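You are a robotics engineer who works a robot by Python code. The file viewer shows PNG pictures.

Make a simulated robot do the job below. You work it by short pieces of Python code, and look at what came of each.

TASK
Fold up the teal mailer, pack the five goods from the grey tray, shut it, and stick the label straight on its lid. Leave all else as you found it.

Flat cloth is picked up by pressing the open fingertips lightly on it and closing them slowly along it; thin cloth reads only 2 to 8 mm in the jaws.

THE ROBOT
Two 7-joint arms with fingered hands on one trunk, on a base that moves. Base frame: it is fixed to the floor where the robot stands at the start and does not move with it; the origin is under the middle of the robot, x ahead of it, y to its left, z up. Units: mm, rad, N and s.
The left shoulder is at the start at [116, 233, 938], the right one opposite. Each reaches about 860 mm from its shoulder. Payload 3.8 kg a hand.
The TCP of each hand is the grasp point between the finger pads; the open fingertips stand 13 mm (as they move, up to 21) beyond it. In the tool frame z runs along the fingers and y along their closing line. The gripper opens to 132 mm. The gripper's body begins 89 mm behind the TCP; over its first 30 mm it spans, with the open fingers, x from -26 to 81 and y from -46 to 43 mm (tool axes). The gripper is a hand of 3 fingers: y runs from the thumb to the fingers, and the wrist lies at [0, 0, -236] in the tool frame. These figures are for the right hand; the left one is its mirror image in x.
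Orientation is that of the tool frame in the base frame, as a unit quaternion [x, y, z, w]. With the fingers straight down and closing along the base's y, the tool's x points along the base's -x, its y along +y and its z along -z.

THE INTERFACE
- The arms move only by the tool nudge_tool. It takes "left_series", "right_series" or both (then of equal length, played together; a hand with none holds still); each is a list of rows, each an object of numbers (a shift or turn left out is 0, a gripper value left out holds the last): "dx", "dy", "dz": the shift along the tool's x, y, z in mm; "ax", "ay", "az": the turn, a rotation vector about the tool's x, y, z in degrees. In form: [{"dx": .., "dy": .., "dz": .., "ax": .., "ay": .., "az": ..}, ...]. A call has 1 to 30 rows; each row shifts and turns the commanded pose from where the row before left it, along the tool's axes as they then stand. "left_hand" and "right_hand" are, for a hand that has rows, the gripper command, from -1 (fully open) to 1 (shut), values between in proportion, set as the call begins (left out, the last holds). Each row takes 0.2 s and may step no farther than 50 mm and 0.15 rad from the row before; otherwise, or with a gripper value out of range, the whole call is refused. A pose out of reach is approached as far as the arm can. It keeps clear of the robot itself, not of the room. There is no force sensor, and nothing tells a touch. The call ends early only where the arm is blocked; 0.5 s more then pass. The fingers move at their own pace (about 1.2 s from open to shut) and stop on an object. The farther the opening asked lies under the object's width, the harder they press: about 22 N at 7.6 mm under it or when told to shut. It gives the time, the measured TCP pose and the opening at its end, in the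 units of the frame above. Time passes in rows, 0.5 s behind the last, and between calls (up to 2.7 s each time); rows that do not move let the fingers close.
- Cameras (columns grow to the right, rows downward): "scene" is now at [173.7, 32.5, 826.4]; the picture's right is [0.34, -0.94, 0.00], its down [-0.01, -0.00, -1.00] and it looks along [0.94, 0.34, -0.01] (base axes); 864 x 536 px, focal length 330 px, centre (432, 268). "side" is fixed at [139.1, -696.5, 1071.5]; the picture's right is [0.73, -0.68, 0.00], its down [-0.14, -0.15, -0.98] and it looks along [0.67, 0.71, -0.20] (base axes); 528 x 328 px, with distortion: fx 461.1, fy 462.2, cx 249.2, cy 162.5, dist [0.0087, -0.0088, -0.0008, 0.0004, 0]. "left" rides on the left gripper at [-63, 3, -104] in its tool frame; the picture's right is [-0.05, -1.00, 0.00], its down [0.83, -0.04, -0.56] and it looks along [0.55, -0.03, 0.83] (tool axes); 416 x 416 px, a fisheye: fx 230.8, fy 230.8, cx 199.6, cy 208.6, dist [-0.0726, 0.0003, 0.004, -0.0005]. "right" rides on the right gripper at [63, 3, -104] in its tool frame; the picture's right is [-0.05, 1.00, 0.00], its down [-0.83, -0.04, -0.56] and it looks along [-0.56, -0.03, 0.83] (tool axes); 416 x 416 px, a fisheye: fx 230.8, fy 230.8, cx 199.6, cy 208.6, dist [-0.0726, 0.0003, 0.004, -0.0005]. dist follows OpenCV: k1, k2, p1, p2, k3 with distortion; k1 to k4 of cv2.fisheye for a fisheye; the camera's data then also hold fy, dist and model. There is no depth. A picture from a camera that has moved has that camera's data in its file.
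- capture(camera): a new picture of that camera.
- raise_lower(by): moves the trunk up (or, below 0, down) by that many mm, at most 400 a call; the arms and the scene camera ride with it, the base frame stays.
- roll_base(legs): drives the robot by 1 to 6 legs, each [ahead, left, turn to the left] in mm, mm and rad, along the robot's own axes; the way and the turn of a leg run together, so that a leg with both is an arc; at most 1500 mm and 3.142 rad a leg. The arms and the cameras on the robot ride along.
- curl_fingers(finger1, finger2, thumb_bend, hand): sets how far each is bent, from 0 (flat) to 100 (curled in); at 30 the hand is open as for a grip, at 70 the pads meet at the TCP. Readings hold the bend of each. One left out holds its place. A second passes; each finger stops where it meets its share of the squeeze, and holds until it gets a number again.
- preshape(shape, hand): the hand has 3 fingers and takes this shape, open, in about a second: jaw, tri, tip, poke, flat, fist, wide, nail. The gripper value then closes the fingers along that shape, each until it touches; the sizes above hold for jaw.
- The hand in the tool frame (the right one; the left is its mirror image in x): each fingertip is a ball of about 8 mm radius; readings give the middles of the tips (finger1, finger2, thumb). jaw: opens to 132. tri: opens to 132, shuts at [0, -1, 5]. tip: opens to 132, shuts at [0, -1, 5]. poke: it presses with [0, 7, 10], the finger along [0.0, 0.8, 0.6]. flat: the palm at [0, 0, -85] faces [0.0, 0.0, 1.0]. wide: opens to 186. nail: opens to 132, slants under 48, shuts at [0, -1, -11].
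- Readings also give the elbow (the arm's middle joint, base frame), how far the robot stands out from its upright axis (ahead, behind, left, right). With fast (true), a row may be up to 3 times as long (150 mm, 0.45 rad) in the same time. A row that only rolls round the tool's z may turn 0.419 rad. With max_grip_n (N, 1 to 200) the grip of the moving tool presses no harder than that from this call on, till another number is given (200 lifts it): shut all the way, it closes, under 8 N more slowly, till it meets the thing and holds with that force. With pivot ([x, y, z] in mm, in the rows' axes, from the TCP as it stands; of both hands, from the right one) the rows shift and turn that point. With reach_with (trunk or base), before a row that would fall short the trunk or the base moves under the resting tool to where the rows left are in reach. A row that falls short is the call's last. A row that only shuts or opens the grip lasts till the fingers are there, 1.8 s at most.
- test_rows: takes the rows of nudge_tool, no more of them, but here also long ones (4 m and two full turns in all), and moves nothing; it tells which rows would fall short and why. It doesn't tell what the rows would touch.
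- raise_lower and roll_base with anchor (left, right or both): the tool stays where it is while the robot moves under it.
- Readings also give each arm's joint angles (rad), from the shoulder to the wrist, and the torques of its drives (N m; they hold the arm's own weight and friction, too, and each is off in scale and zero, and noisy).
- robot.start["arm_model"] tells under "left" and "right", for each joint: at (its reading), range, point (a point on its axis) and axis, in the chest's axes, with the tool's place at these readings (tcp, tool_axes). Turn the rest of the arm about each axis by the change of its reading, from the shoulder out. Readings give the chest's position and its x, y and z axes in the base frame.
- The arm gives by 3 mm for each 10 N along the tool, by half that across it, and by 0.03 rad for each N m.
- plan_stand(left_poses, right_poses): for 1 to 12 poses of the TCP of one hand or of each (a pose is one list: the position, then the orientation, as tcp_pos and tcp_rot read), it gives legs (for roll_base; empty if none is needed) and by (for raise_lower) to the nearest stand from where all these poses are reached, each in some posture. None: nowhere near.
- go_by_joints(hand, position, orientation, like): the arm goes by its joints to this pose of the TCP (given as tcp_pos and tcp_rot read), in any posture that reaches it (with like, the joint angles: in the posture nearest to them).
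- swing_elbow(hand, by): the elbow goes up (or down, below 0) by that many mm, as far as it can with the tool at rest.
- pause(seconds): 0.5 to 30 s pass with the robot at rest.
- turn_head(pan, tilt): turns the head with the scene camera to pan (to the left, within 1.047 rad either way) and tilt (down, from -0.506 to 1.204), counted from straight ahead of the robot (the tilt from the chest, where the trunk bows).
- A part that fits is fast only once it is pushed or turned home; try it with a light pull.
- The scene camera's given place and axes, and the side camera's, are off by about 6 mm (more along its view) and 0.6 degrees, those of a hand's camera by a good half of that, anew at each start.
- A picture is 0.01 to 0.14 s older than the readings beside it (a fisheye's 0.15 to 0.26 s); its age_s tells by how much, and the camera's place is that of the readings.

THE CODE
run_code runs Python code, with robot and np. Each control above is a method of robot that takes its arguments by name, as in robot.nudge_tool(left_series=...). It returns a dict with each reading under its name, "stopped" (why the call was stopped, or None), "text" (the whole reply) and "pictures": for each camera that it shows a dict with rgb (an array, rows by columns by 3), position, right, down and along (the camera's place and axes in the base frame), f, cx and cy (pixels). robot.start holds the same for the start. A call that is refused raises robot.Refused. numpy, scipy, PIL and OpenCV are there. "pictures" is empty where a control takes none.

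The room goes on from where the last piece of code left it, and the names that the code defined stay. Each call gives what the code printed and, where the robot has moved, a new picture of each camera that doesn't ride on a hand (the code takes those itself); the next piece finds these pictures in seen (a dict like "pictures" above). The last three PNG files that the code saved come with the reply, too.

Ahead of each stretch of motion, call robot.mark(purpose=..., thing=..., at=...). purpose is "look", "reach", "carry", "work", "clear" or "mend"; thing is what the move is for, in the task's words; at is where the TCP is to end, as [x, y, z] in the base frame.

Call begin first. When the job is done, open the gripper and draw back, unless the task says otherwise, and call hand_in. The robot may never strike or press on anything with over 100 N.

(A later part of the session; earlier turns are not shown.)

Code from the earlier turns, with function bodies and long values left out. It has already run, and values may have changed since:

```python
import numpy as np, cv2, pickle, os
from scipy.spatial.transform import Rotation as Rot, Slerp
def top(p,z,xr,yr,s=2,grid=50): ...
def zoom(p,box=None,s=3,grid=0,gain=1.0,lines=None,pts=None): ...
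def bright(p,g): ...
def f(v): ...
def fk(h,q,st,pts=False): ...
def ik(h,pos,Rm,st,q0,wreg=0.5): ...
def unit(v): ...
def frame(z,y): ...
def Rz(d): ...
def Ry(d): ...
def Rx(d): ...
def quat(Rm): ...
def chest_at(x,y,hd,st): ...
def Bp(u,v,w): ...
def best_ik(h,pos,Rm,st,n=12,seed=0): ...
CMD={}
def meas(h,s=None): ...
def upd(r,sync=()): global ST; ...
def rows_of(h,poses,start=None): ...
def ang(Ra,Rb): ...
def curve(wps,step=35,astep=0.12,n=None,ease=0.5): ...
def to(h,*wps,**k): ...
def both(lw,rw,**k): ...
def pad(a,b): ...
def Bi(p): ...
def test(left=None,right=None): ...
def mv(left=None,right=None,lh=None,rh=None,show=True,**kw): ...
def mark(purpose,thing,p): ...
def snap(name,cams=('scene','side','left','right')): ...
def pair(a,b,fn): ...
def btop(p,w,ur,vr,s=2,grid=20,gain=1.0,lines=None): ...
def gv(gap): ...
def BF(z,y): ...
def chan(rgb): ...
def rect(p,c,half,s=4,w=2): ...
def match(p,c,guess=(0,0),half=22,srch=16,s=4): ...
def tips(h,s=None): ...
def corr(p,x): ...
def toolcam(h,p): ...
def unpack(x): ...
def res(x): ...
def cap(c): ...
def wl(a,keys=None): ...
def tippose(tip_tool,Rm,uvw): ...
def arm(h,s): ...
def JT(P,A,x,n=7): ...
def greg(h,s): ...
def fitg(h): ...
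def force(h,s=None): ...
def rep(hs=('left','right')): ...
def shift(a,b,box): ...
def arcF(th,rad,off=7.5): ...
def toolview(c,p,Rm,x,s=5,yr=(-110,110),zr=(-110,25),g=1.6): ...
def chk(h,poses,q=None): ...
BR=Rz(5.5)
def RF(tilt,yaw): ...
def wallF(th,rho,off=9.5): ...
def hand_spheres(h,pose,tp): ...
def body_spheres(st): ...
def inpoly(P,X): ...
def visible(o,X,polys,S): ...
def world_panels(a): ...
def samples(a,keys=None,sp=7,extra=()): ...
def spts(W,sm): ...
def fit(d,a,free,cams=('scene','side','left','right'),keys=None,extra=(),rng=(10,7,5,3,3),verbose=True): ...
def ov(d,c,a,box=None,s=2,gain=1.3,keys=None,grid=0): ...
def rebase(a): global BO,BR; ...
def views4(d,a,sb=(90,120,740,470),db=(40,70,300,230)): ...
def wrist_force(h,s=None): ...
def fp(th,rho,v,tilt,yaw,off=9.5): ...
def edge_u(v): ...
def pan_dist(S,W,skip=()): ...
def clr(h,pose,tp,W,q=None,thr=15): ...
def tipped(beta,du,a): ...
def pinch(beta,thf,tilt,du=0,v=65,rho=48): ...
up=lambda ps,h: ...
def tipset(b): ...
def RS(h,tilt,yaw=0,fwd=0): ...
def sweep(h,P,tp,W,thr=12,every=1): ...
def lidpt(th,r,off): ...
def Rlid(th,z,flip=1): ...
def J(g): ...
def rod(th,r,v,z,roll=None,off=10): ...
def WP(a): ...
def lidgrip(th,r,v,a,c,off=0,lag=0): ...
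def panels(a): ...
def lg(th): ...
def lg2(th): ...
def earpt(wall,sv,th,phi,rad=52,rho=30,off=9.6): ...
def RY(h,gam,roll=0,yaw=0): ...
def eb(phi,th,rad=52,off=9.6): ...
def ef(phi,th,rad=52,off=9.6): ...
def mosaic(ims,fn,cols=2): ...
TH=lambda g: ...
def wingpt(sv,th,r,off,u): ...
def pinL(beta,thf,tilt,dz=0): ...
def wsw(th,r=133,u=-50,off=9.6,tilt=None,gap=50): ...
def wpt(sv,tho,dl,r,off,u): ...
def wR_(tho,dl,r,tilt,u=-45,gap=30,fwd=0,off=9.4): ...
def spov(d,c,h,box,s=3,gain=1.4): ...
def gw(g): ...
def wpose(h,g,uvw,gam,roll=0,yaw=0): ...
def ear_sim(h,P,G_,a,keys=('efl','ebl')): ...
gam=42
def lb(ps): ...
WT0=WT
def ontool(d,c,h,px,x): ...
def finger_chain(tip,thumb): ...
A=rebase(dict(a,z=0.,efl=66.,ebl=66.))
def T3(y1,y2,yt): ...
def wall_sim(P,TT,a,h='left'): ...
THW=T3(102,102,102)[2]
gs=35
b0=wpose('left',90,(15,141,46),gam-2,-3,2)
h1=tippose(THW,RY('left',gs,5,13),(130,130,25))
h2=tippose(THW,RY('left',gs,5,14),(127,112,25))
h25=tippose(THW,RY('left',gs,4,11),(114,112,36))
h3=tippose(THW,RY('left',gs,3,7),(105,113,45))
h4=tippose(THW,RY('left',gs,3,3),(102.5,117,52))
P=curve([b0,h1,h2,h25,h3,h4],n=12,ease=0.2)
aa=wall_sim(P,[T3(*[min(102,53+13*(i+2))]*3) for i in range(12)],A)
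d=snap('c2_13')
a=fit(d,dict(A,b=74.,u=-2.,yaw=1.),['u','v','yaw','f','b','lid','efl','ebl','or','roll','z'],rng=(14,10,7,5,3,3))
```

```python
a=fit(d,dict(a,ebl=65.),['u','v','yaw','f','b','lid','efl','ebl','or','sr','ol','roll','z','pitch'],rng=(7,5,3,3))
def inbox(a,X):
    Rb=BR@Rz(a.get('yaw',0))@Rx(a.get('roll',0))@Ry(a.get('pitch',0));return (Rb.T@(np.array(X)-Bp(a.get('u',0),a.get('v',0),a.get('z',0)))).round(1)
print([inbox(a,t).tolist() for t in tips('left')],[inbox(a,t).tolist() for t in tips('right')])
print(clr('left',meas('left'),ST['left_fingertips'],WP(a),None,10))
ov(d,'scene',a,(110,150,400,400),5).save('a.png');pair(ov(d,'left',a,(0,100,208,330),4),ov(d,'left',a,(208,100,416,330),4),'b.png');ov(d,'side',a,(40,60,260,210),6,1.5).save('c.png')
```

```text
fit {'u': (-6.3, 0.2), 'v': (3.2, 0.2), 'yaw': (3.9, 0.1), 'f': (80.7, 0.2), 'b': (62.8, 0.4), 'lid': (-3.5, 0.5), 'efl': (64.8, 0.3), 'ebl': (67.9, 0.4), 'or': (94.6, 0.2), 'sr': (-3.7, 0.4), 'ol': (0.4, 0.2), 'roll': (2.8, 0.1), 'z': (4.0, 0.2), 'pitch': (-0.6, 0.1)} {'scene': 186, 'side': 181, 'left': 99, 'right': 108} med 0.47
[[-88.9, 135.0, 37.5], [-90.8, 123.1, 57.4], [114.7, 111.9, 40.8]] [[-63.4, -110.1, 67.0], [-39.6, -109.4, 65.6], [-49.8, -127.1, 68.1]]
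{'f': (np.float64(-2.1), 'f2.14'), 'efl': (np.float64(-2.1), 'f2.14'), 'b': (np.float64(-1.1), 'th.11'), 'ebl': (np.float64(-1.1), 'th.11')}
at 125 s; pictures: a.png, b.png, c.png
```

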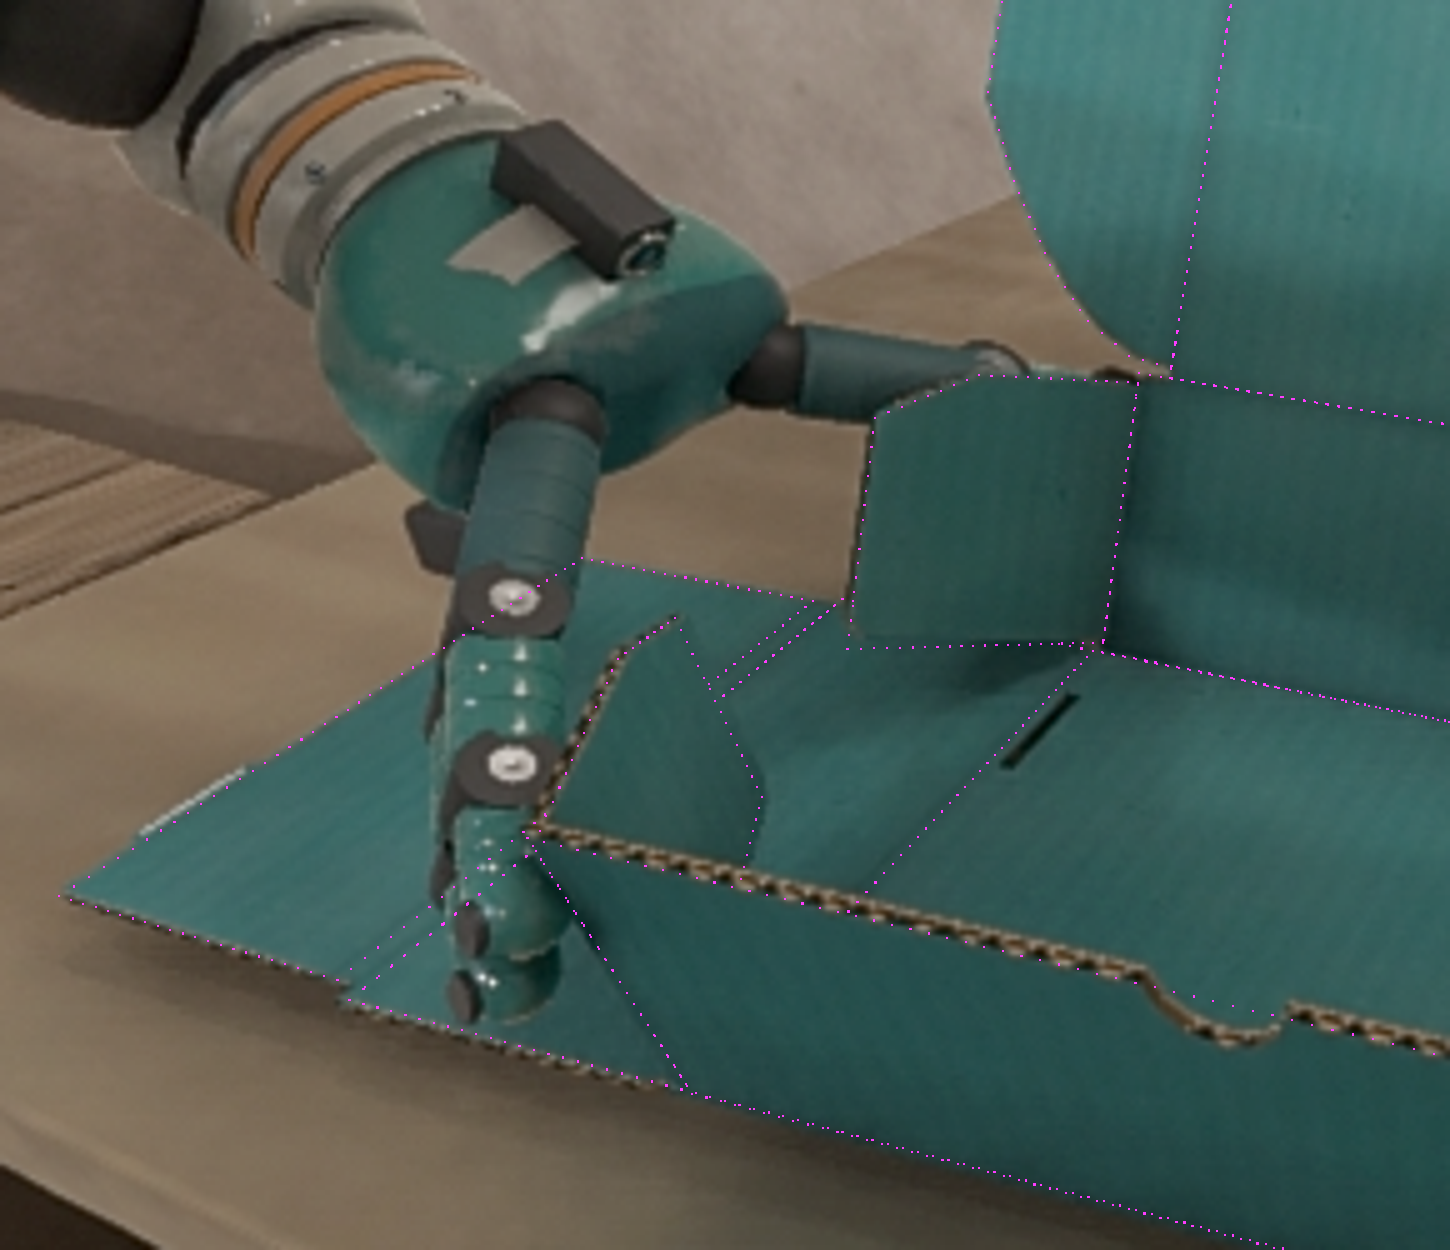

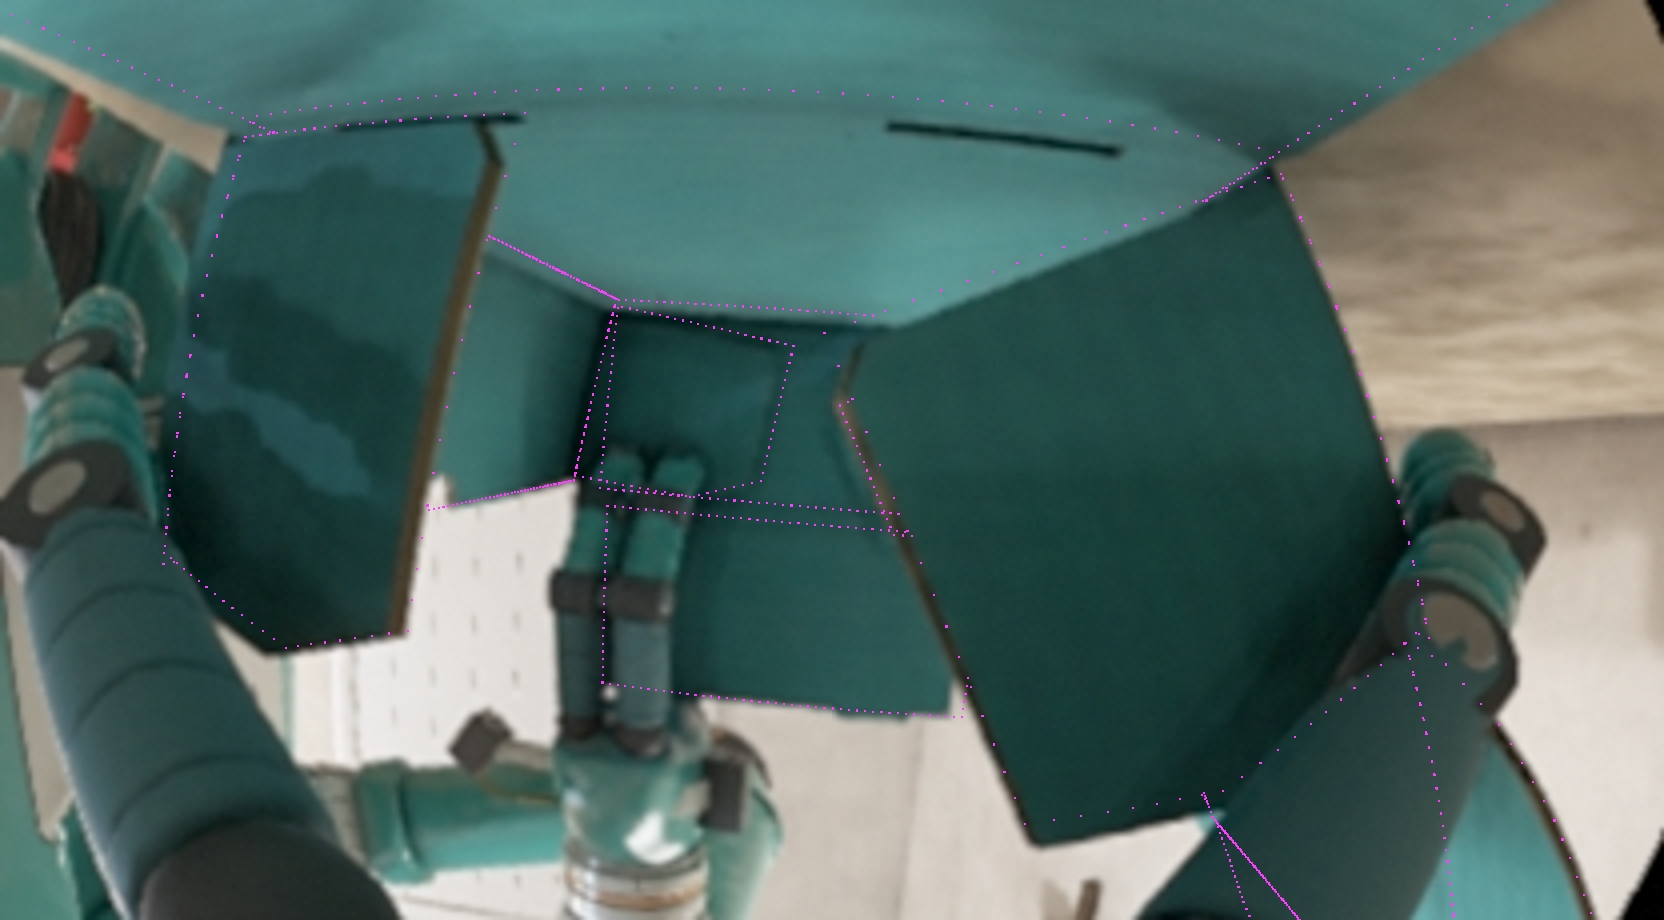

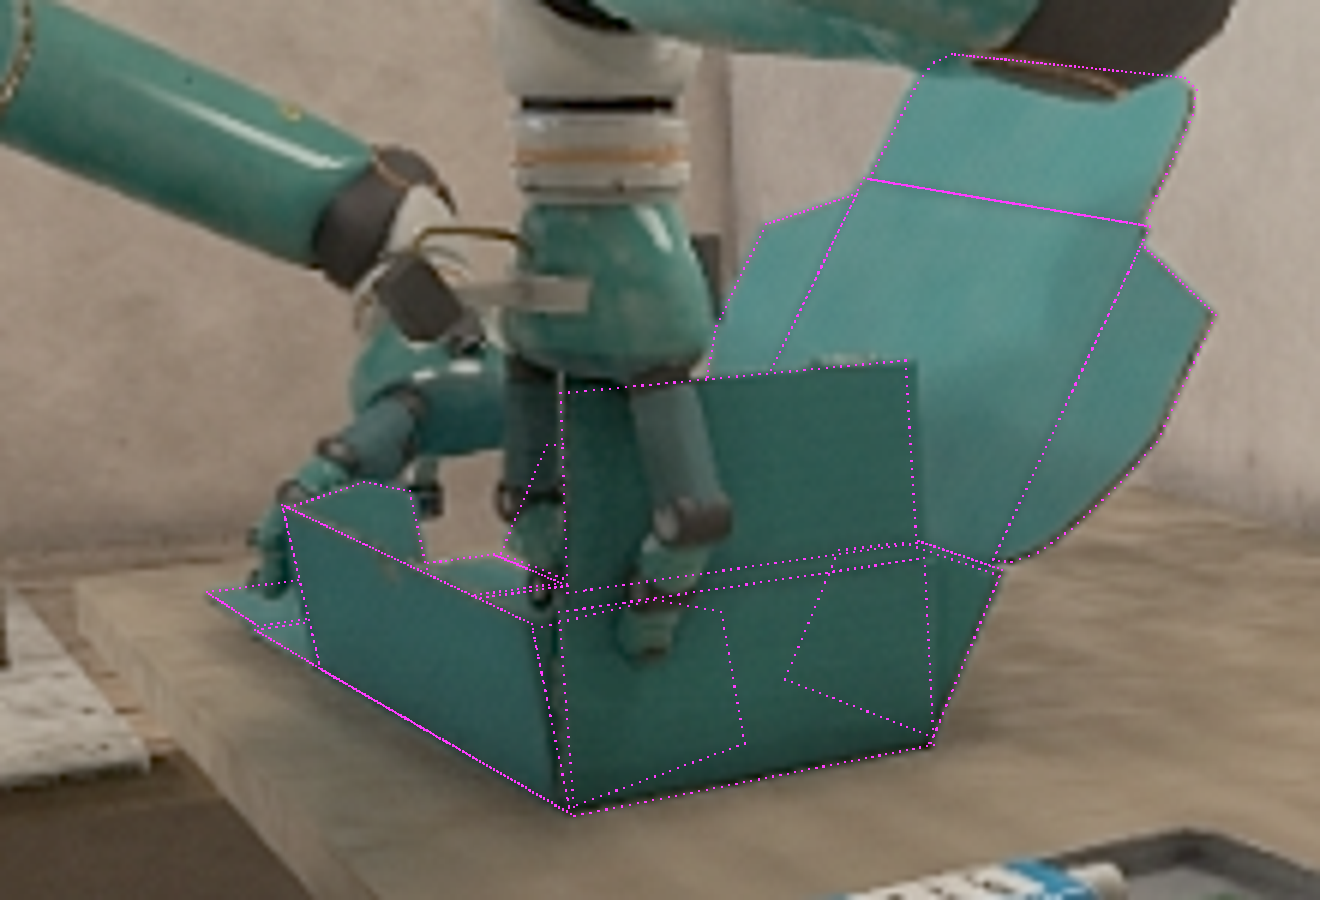

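```python
A=rebase(dict(a,z=0.,roll=0.,pitch=0.,ol=0.,b=50.,ebl=66.,efl=66.))
print([Bi(t).round(1) for t in tips('left')], Rot.from_matrix(meas('left')[1]@RY('left',35,3,0).T).as_rotvec(degrees=True), Rot.from_matrix(meas('right')[1]@RS('right',0).T).as_rotvec(degrees=True))
gs=37
s1=tippose(THW,RY('left',gs,-1,3),(108,112,36))
s2=tippose(THW,RY('left',gs,-2.5,2),(105,113,34))
s3=tippose(THW,RY('left',gs,-3,0),(103,116,35))
P=curve([meas('left'),s1,s2,s3],n=7,ease=0.2)
aa=wall_sim(P,[T3(102,102,102)]*7,A)
for yt,y2 in ((97,97),(94,94),(92,92),(90,90),(88,88)):
    aa=wall_sim([s3],[T3(y2+1,y2,yt)],aa)
```

```text
BO [699.7  279.65 800.2 ] yaw -3.94
[array([-89.2, 133.1,  47.1]), array([-91.4, 120.2,  66.4]), array([114.3, 109.7,  51.3])] [ 0.2  -0.76 -7.17] [ 0.8  -0.14  7.15]
0 b 71.5 f 89.2 [[-90, 132, 40], [-91, 118, 59], [113, 110, 48]] {'f': (-0.0, 'f2.12'), 'efl': (-0.0, 'f2.12'), 'b': (-0.0, 'th.9'), 'ebl': (-0.0, 'th.9'), 'dl': (5.3, 'th.8')}
1 b 71.5 f 89.2 [[-91, 131, 34], [-92, 117, 53], [112, 111, 44]] {'f': (0.6, 'f2.12'), 'efl': (0.6, 'f2.12'), 'b': (0.2, 'th.9'), 'ebl': (0.2, 'th.9')}
2 b 71.5 f 89.2 [[-93, 130, 27], [-94, 116, 47], [110, 111, 40]] {'f': (1.2, 'f2.11'), 'efl': (1.2, 'f2.11'), 'b': (0.2, 'th.9'), 'ebl': (0.2, 'th.9')}
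3 b 71.5 f 89.2 [[-95, 129, 22], [-96, 114, 41], [108, 112, 36]] {'f': (1.6, 'f2.9'), 'efl': (1.6, 'f2.9'), 'b': (0.1, 'th.9'), 'ebl': (0.1, 'th.9')}
4 b 72.0 f 89.2 [[-98, 129, 15], [-99, 115, 34], [105, 113, 34]] {'f': (3.9, 'f2.9'), 'efl': (3.9, 'f2.9'), 'b': (-0.1, 'th.11'), 'ebl': (-0.1, 'th.11')}
5 b 72.5 f 89.2 [[-99, 128, 15], [-101, 114, 34], [104, 114, 34]] {'f': (4.4, 'f2.9'), 'efl': (4.4, 'f2.9'), 'b': (0.1, 'th.11'), 'ebl': (0.1, 'th.11'), 'table': (6.2, 'f1.14')}
6 b 72.5 f 89.2 [[-100, 126, 14], [-101, 112, 34], [103, 116, 35]] {'f': (4.3, 'f2.8'), 'efl': (4.3, 'f2.8'), 'b': (0.2, 'th.12'), 'ebl': (0.2, 'th.12'), 'table': (6.1, 'f1.14')}
0 b 81.0 f 89.2 [[-96, 124, 13], [-96, 109, 32], [98, 112, 32]] {'f': (0.5, 'f2.9'), 'efl': (0.5, 'f2.9'), 'b': (0.1, 'th.11'), 'ebl': (0.1, 'th.11'), 'table': (4.6, 'f1.14')}
0 b 86.0 f 92.2 [[-93, 122, 12], [-93, 107, 30], [95, 110, 30]] {'f': (-0.1, 'f2.9'), 'efl': (-0.1, 'f2.9'), 'b': (-0.0, 'th.9'), 'ebl': (-0.0, 'th.9'), 'table': (3.3, 'f1.14')}
0 b 89.0 f 94.7 [[-91, 121, 11], [-91, 106, 30], [93, 109, 29]] {'f': (0.1, 'f2.9'), 'efl': (0.1, 'f2.9'), 'b': (0.0, 'th.9'), 'ebl': (0.0, 'th.9'), 'table': (2.6, 'f1.14')}
0 b 92.0 f 96.7 [[-89, 120, 10], [-89, 105, 29], [91, 108, 28]] {'base': (6.3, 'f1.14'), 'f': (-0.0, 'f2.9'), 'efl': (-0.0, 'f2.9'), 'b': (0.1, 'th.9'), 'ebl': (0.1, 'th.9'), 'ol': (6.3, 'f1.14'), 'table': (2.0, 'f1.14')}
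0 b 94.5 f 99.2 [[-87, 119, 10], [-87, 104, 29], [89, 107, 27]] {'base': (4.3, 'f1.14'), 'f': (0.2, 'f2.9'), 'efl': (0.2, 'f2.9'), 'b': (-0.0, 'th.9'), 'ebl': (-0.0, 'th.9'), 'ol': (4.3, 'f1.14'), 'table': (1.4, 'f1.14')}
at 125 s; pictures: none, as the robot has not moved
```

```python
s1=tippose(THW,RY('left',gs,-1,5),(109,111,35))
s2=tippose(THW,RY('left',gs,-2,1.5),(105,114,36))
for s_ in (s1,s2): print([Bi(s_[0]+s_[1]@np.array(t)).round().tolist() for t in T3(102,102,102)])
BIASL=BR@np.array([-2.0,-0.5,2.2])
PL=to('left',lb(s1),lb(s2),n=6,ease=0.3)
pR=(CMD['right'][0],Rz(-12)@CMD['right'][1])
PR=to('right',pR,n=3)
mark('reach','front and back wall of the teal mailer',s2[0])
mv(left=PL,right=PR)
d=snap('c2_14')
a=fit(d,dict(A,b=70.,lid=-3.5),['u','v','yaw','f','b','lid','efl','ebl','or','sr','roll','z'],rng=(14,10,7,5,3,3))
print([inbox(a,t).tolist() for t in tips('left')]);print(clr('left',meas('left'),ST['left_fingertips'],WP(a),None,10))
ov(d,'scene',a,(100,0,700,480),2.2).save('a.png');pair(ov(d,'left',a),ov(d,'right',a),'b.png')
```

```text
[[-93.0, 135.0, 20.0], [-95.0, 120.0, 39.0], [109.0, 111.0, 35.0]]
[[-98.0, 128.0, 18.0], [-99.0, 113.0, 37.0], [105.0, 114.0, 36.0]]
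t 126.6 stopped: None chest [240.8, 174.8, 1177.0]
left box [  3.1 105.   23.5] err [-1.7 -1.   2.5] fkerr [-1.7 -0.2  2.2] rot [ 0.3 -0.5  0.5] F [ 1.3  0.9 -0.8] gap 186.3 wide [2.0, 1.0, 0.0]
   tips [[-98.4, 126.6, 19.0], [-99.7, 111.9, 37.7], [105.7, 114.2, 36.9]] tool [[-11.4, 102.3, -13.5], [12.4, 102.4, -13.2], [-0.2, -102.6, -16.3]] q [1.166, 1.018, -1.41, 1.253, -0.569, 1.042, -0.281]
right box [ -50.1 -112.1   66. ] err [2.8 2.2 4. ] fkerr [1.4 1.7 5. ] rot [ 0.1 -0.   0.3] F [ 2.3 -2.7 12.4] gap 8.0 jaw [73.0, 72.0, 65.0]
   tips [[-62.3, -109.2, 63.7], [-38.3, -110.4, 62.0], [-51.8, -127.2, 63.5]] tool [[12.4, 1.9, 2.3], [-11.7, 2.4, 4.1], [0.6, -15.3, 2.2]] q [1.311, 0.644, -1.168, 1.888, 1.292, -1.604, 0.129]
fit {'u': (-0.1, 0.2), 'v': (-0.1, 0.2), 'yaw': (-0.7, 0.1), 'f': (81.7, 0.2), 'b': (63.5, 0.2), 'lid': (1.1, 0.4), 'efl': (65.8, 0.4), 'ebl': (66.9, 0.4), 'or': (93.9, 0.3), 'sr': (1.2, 0.5), 'roll': (0.6, 0.1), 'z': (-2.0, 0.2)} {'scene': 181, 'side': 150, 'left': 120, 'right': 95} med 0.65
[[-99.8, 125.6, 19.8], [-100.9, 111.2, 38.6], [104.4, 115.9, 37.8]]
{'f': (np.float64(-1.5), 'f2.9'), 'efl': (np.float64(-1.5), 'f2.9'), 'b': (np.float64(-4.4), 'th.13'), 'ebl': (np.float64(-4.4), 'th.13')}
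at 127 s; pictures: scene, side, a.png, b.png
```

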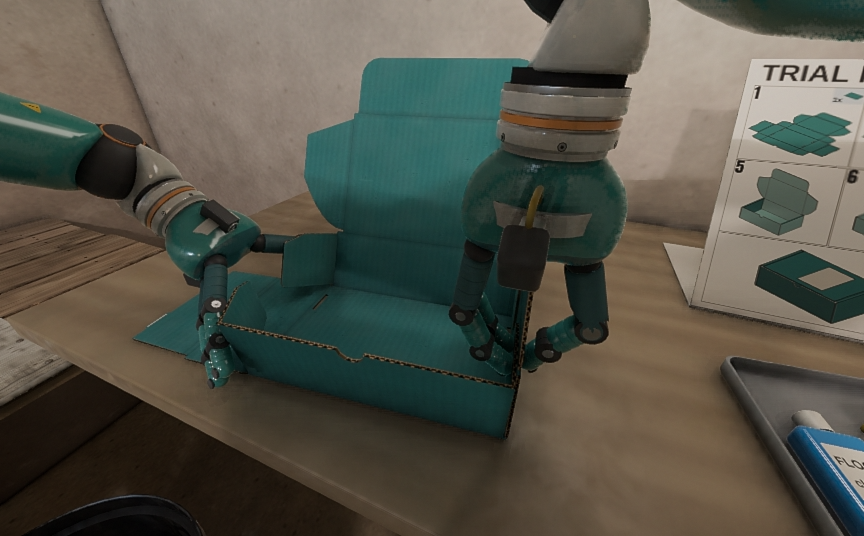

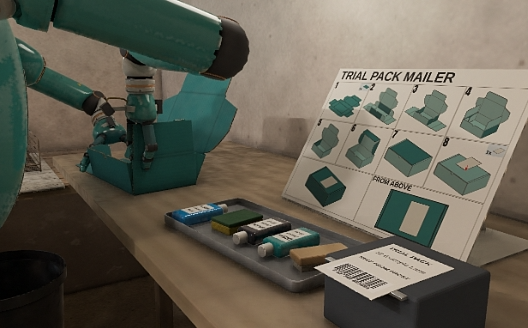

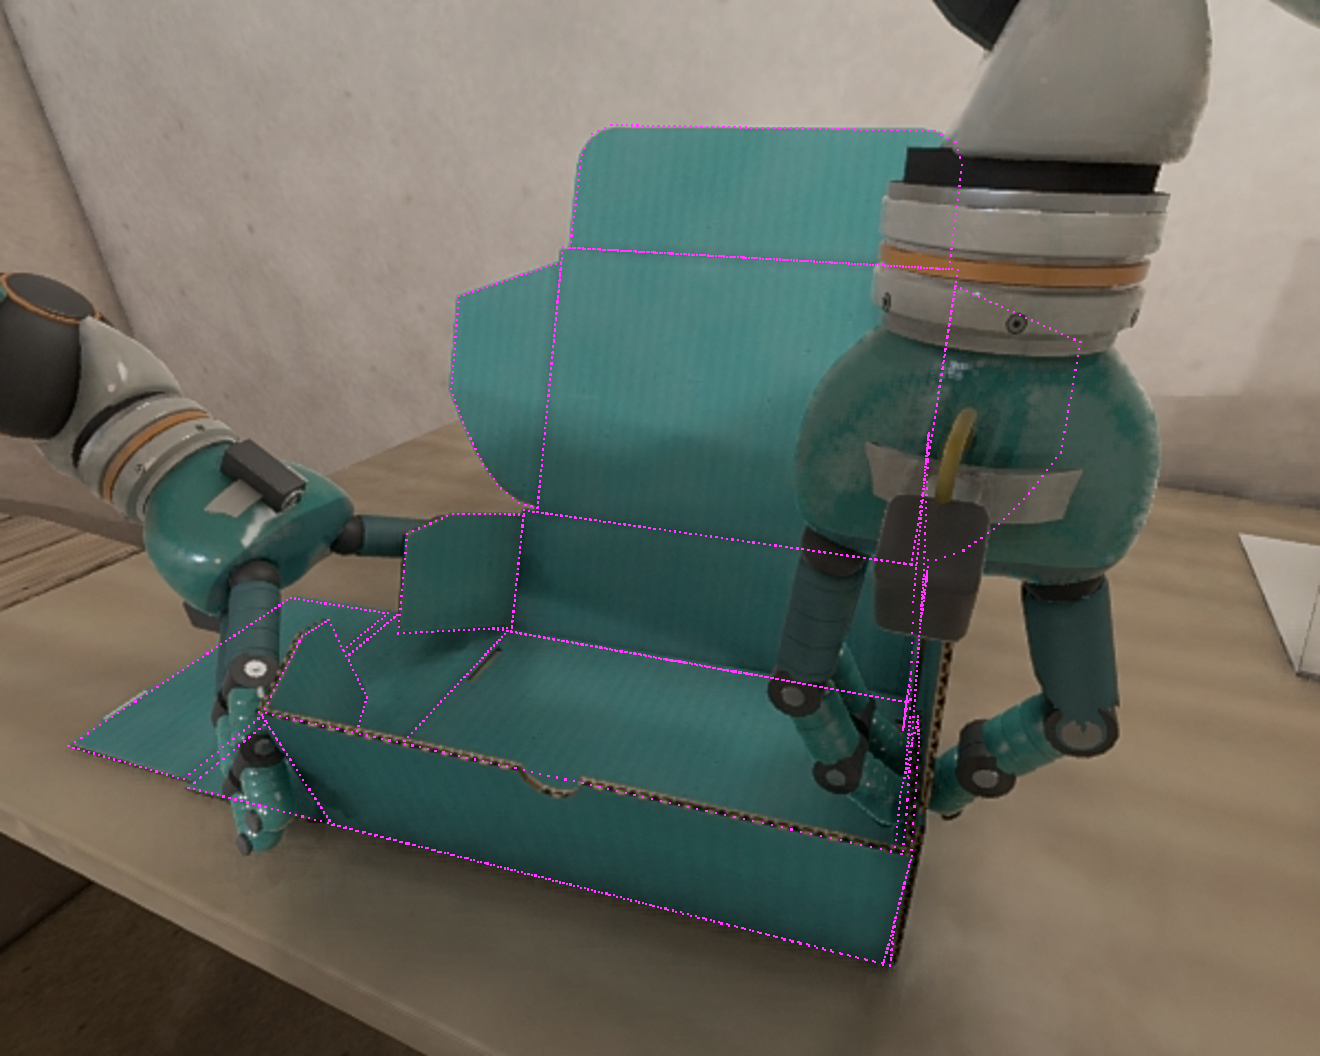

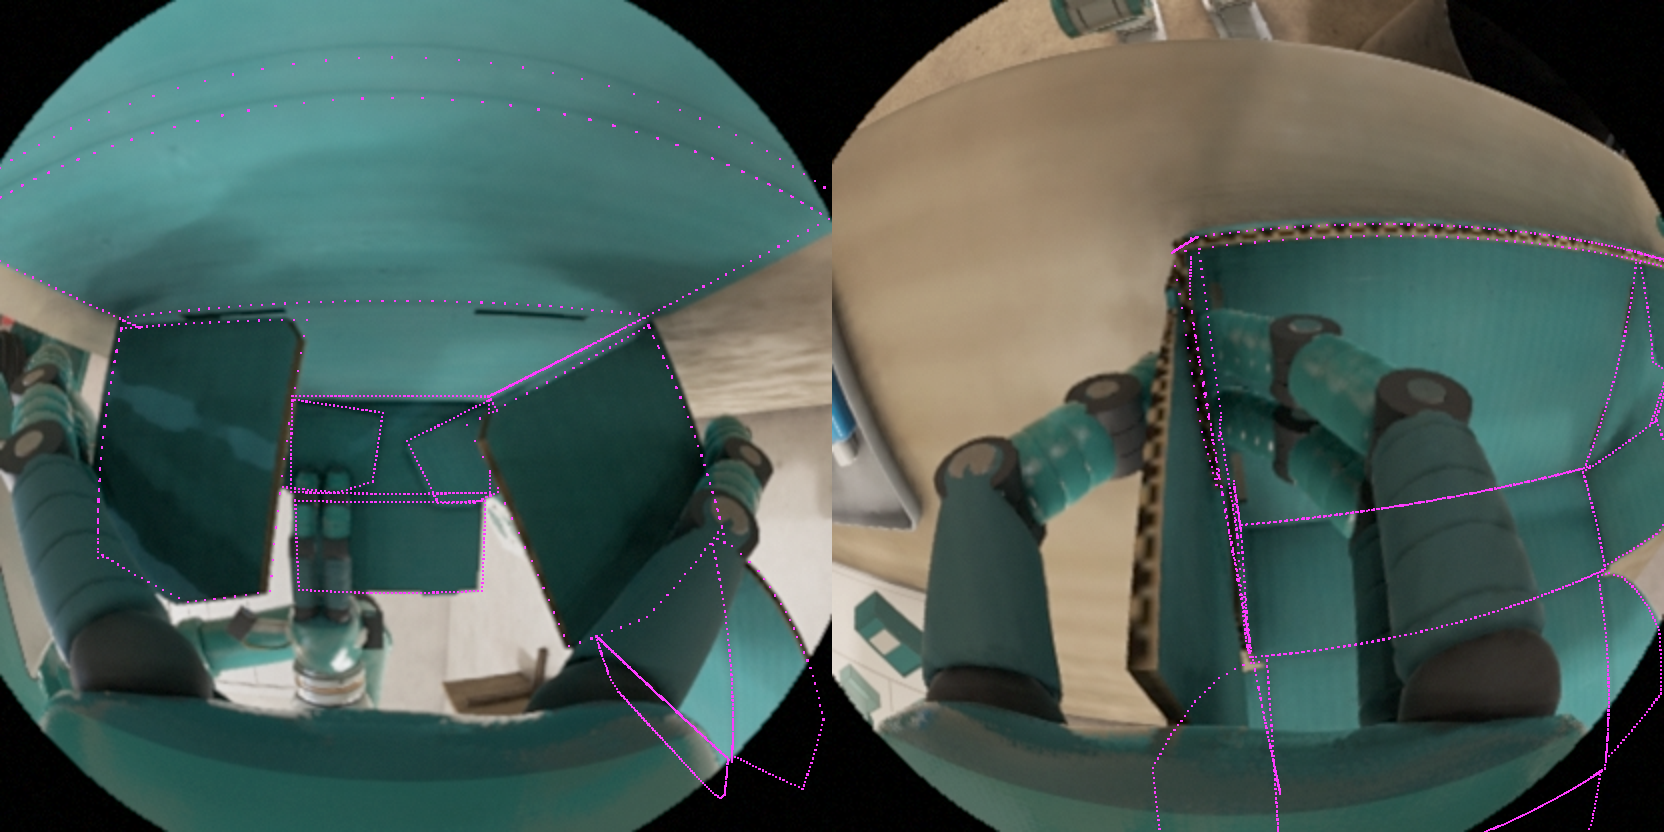

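```python
A=rebase(dict(a,z=0.,roll=0.))
pR=(CMD['right'][0]+BR@np.array([1,0,9.]),Rz(5)@CMD['right'][1])
mark('work','front and back wall of the teal mailer',CMD['left'][0])
mv(right=to('right',pR,n=2),rh=gv(17),show=False)
upd(robot.curl_fingers(finger1=9,finger2=12,thumb_bend=12,hand='left'));rep()
d=snap('c2_15')
a=fit(d,dict(A,b=84.,f=87.,lid=-1.),['u','v','yaw','f','b','efl','ebl','or','sr','roll','z'],rng=(14,10,7,5,3,3))
print([inbox(a,t).tolist() for t in tips('left')]);print(clr('left',meas('left'),ST['left_fingertips'],WP(a),None,10))
ov(d,'scene',a,(100,0,700,480),2.2).save('a.png');pair(ov(d,'left',a),ov(d,'right',a),'b.png');ov(d,'side',a,(40,60,260,210),6,1.5).save('c.png')
```

```text
BO [699.58 279.58 800.2 ] yaw -4.64
t 128.6 stopped: None chest [241.1, 174.9, 1177.1]
left box [  2.5 107.1  25. ] err [-1.2  0.9  4. ] fkerr [-1.8  1.1  3.1] rot [ 0.2 -0.5  0.1] F [-1.8  3.7  1.7] gap 175.1 fingers [9.0, 17.0, 7.0]
   tips [[-92.8, 123.2, 16.4], [-86.0, 104.2, 32.6], [96.4, 109.8, 32.5]] tool [[-11.9, 96.0, -7.2], [12.1, 88.0, -1.9], [-0.3, -94.0, -7.2]] q [1.168, 1.018, -1.41, 1.248, -0.569, 1.052, -0.284]
right box [ -50.  -116.3   70.4] err [ 0.3 -1.5 -0.6] fkerr [-1.  -0.3 -1.1] rot [ 0.  -0.2 -0. ] F [ 0.1 -3.6 -0.2] gap 16.9 jaw [71.0, 71.0, 61.0]
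   tips [[-62.0, -110.3, 67.4], [-38.6, -108.5, 66.4], [-48.8, -137.3, 66.5]] tool [[11.9, 6.2, 3.1], [-11.6, 7.5, 4.2], [-0.8, -21.1, 3.5]] q [1.318, 0.654, -1.171, 1.901, 1.302, -1.602, 0.052]
fit {'u': (-2.4, 0.2), 'v': (-7.6, 0.2), 'yaw': (-1.1, 0.1), 'f': (88.5, 0.2), 'b': (72.5, 0.1), 'efl': (65.5, 0.4), 'ebl': (67.6, 0.5), 'or': (90.2, 0.2), 'sr': (9.1, 0.5), 'roll': (0.1, 0.1), 'z': (0.3, 0.2)} {'scene': 193, 'side': 135, 'left': 117, 'right': 76} med 0.59
[[-92.9, 129.1, 15.8], [-85.7, 110.3, 32.0], [96.6, 119.4, 32.0]]
{'f': (np.float64(-4.6), 'f2.12'), 'efl': (np.float64(-4.6), 'f2.12'), 'b': (np.float64(-0.6), 'th.13'), 'ebl': (np.float64(-0.6), 'th.13'), 'table': (np.float64(8.1), 'f1.14')}
at 129 s; pictures: scene, side, a.png, b.png, c.png
```

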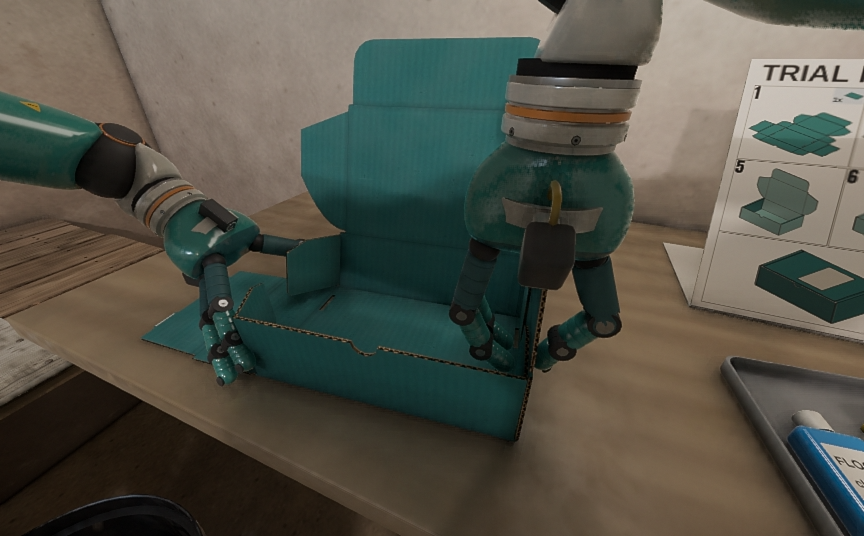

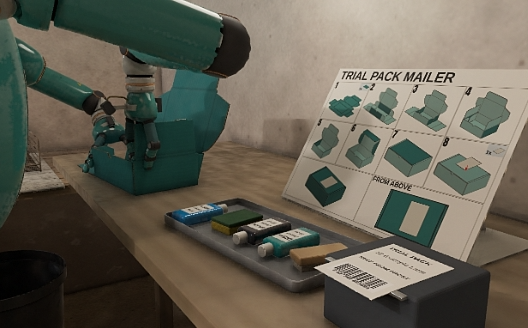

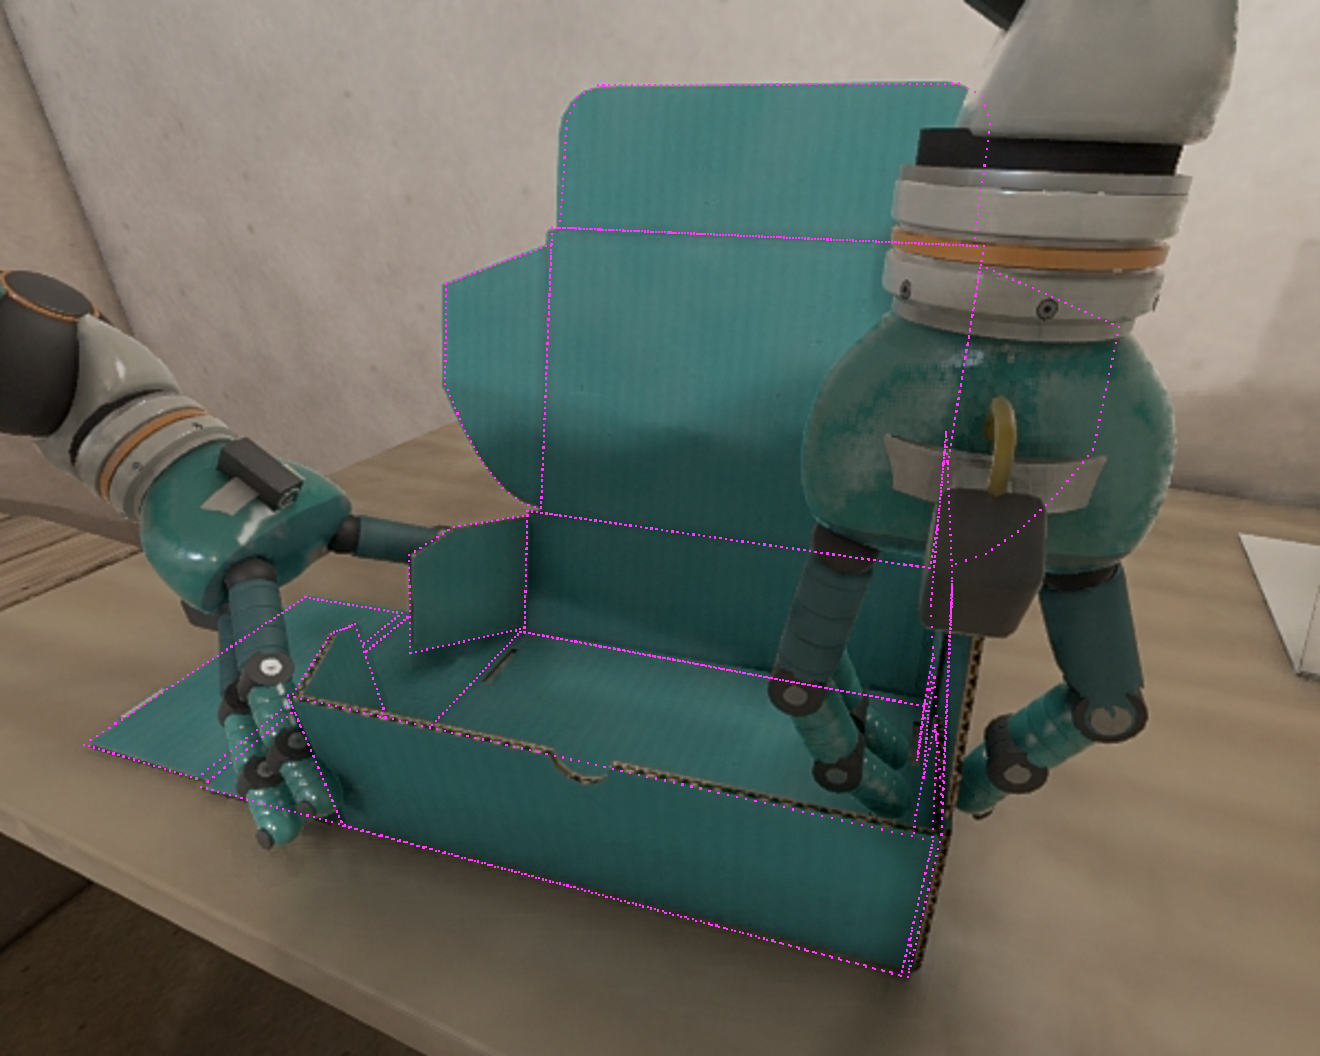

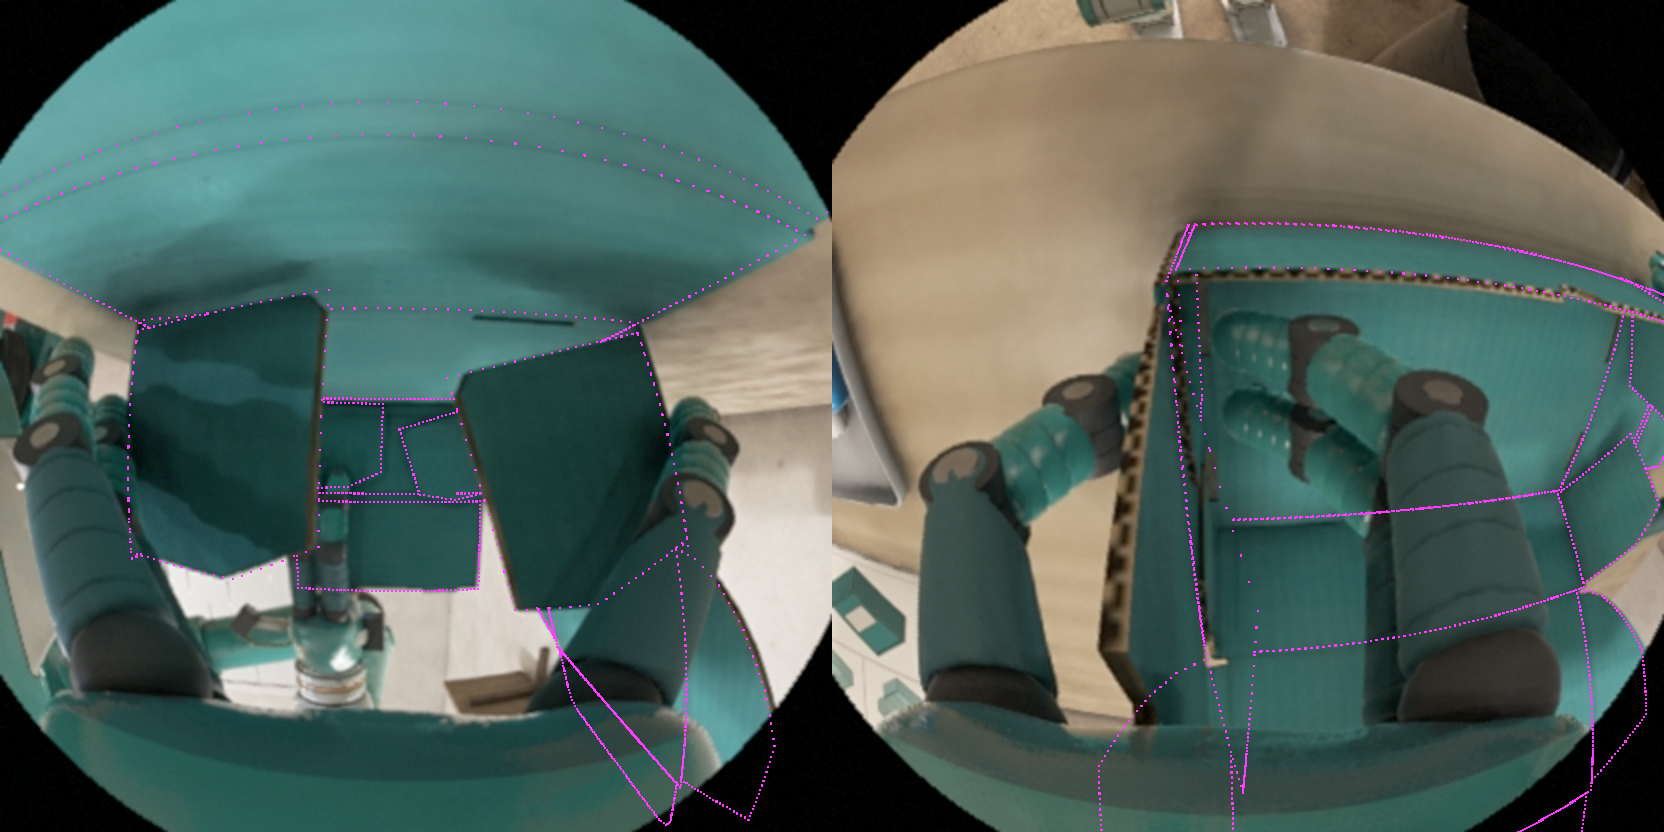

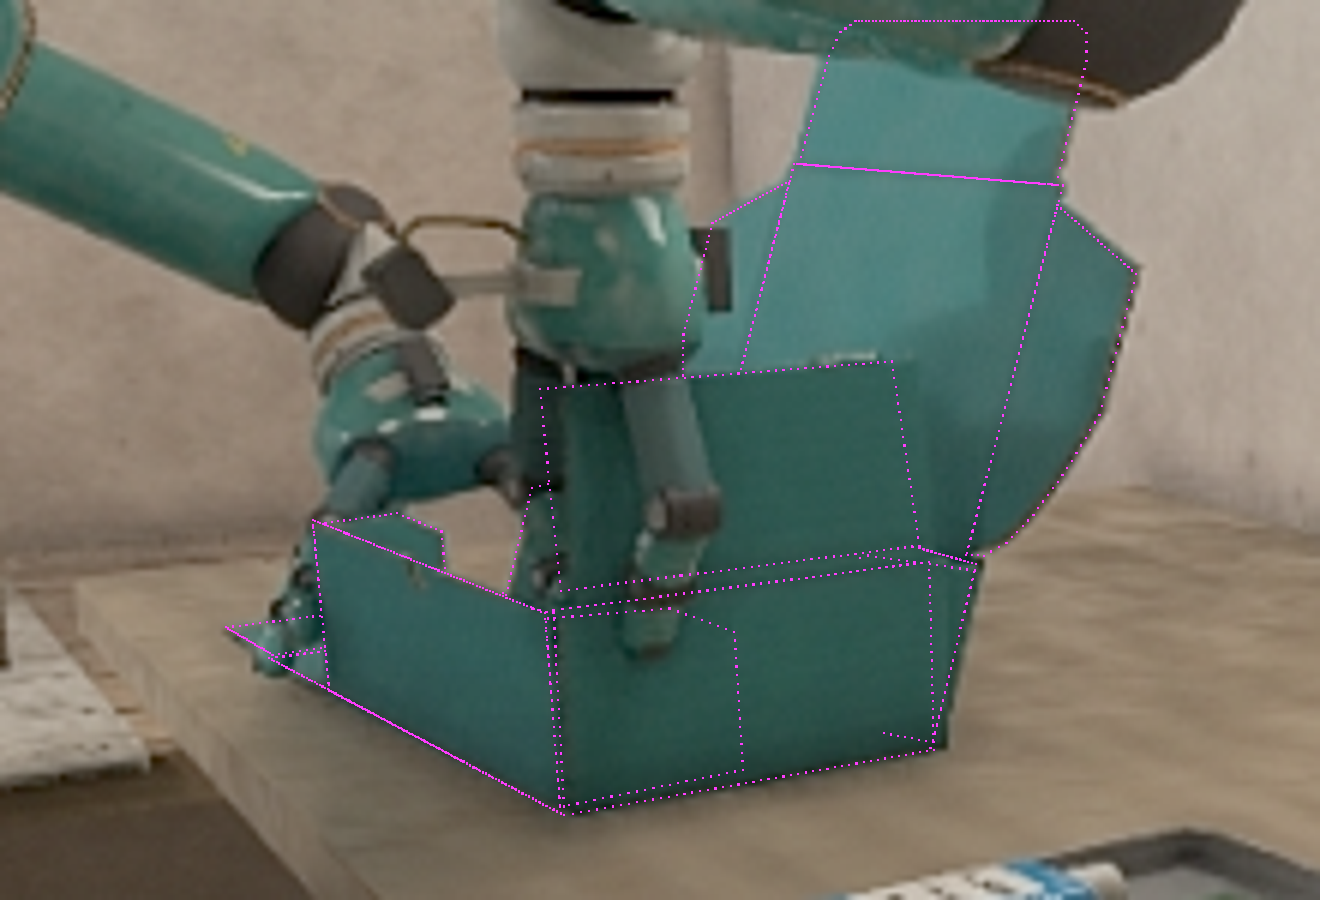

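```python
d=snap('c2_16')
a=fit(d,dict(a,sr=2.,ir=0.),['u','v','yaw','f','b','lid','efl','ebl','or','sr','roll','z'],rng=(7,5,3,3))
print([inbox(a,t).tolist() for t in tips('left')],[inbox(a,t).tolist() for t in tips('right')])
zoom(d['scene'],(130,170,400,410),5,gain=1.4).save('a.png');pair(zoom(d['left'],(0,120,140,330),5,gain=1.5),zoom(d['left'],(276,120,416,330),5,gain=1.5),'b.png');zoom(d['right'],(276,60,416,340),4,gain=1.5).save('c.png')
```

```text
fit {'u': (-2.1, 0.2), 'v': (-7.5, 0.1), 'yaw': (-0.9, 0.1), 'f': (88.0, 0.2), 'b': (71.6, 0.3), 'lid': (0.4, 0.4), 'efl': (65.9, 0.4), 'ebl': (68.3, 0.4), 'or': (89.9, 0.2), 'sr': (3.0, 0.3), 'roll': (-0.0, 0.1), 'z': (0.2, 0.2)} {'scene': 194, 'side': 138, 'left': 116, 'right': 121} med 0.49
[[-92.8, 129.2, 16.2], [-85.7, 110.3, 32.4], [96.6, 118.9, 32.4]] [[-58.2, -103.8, 67.1], [-34.8, -101.6, 66.1], [-44.5, -130.6, 66.3]]
at 129 s; pictures: a.png, b.png, c.png
```

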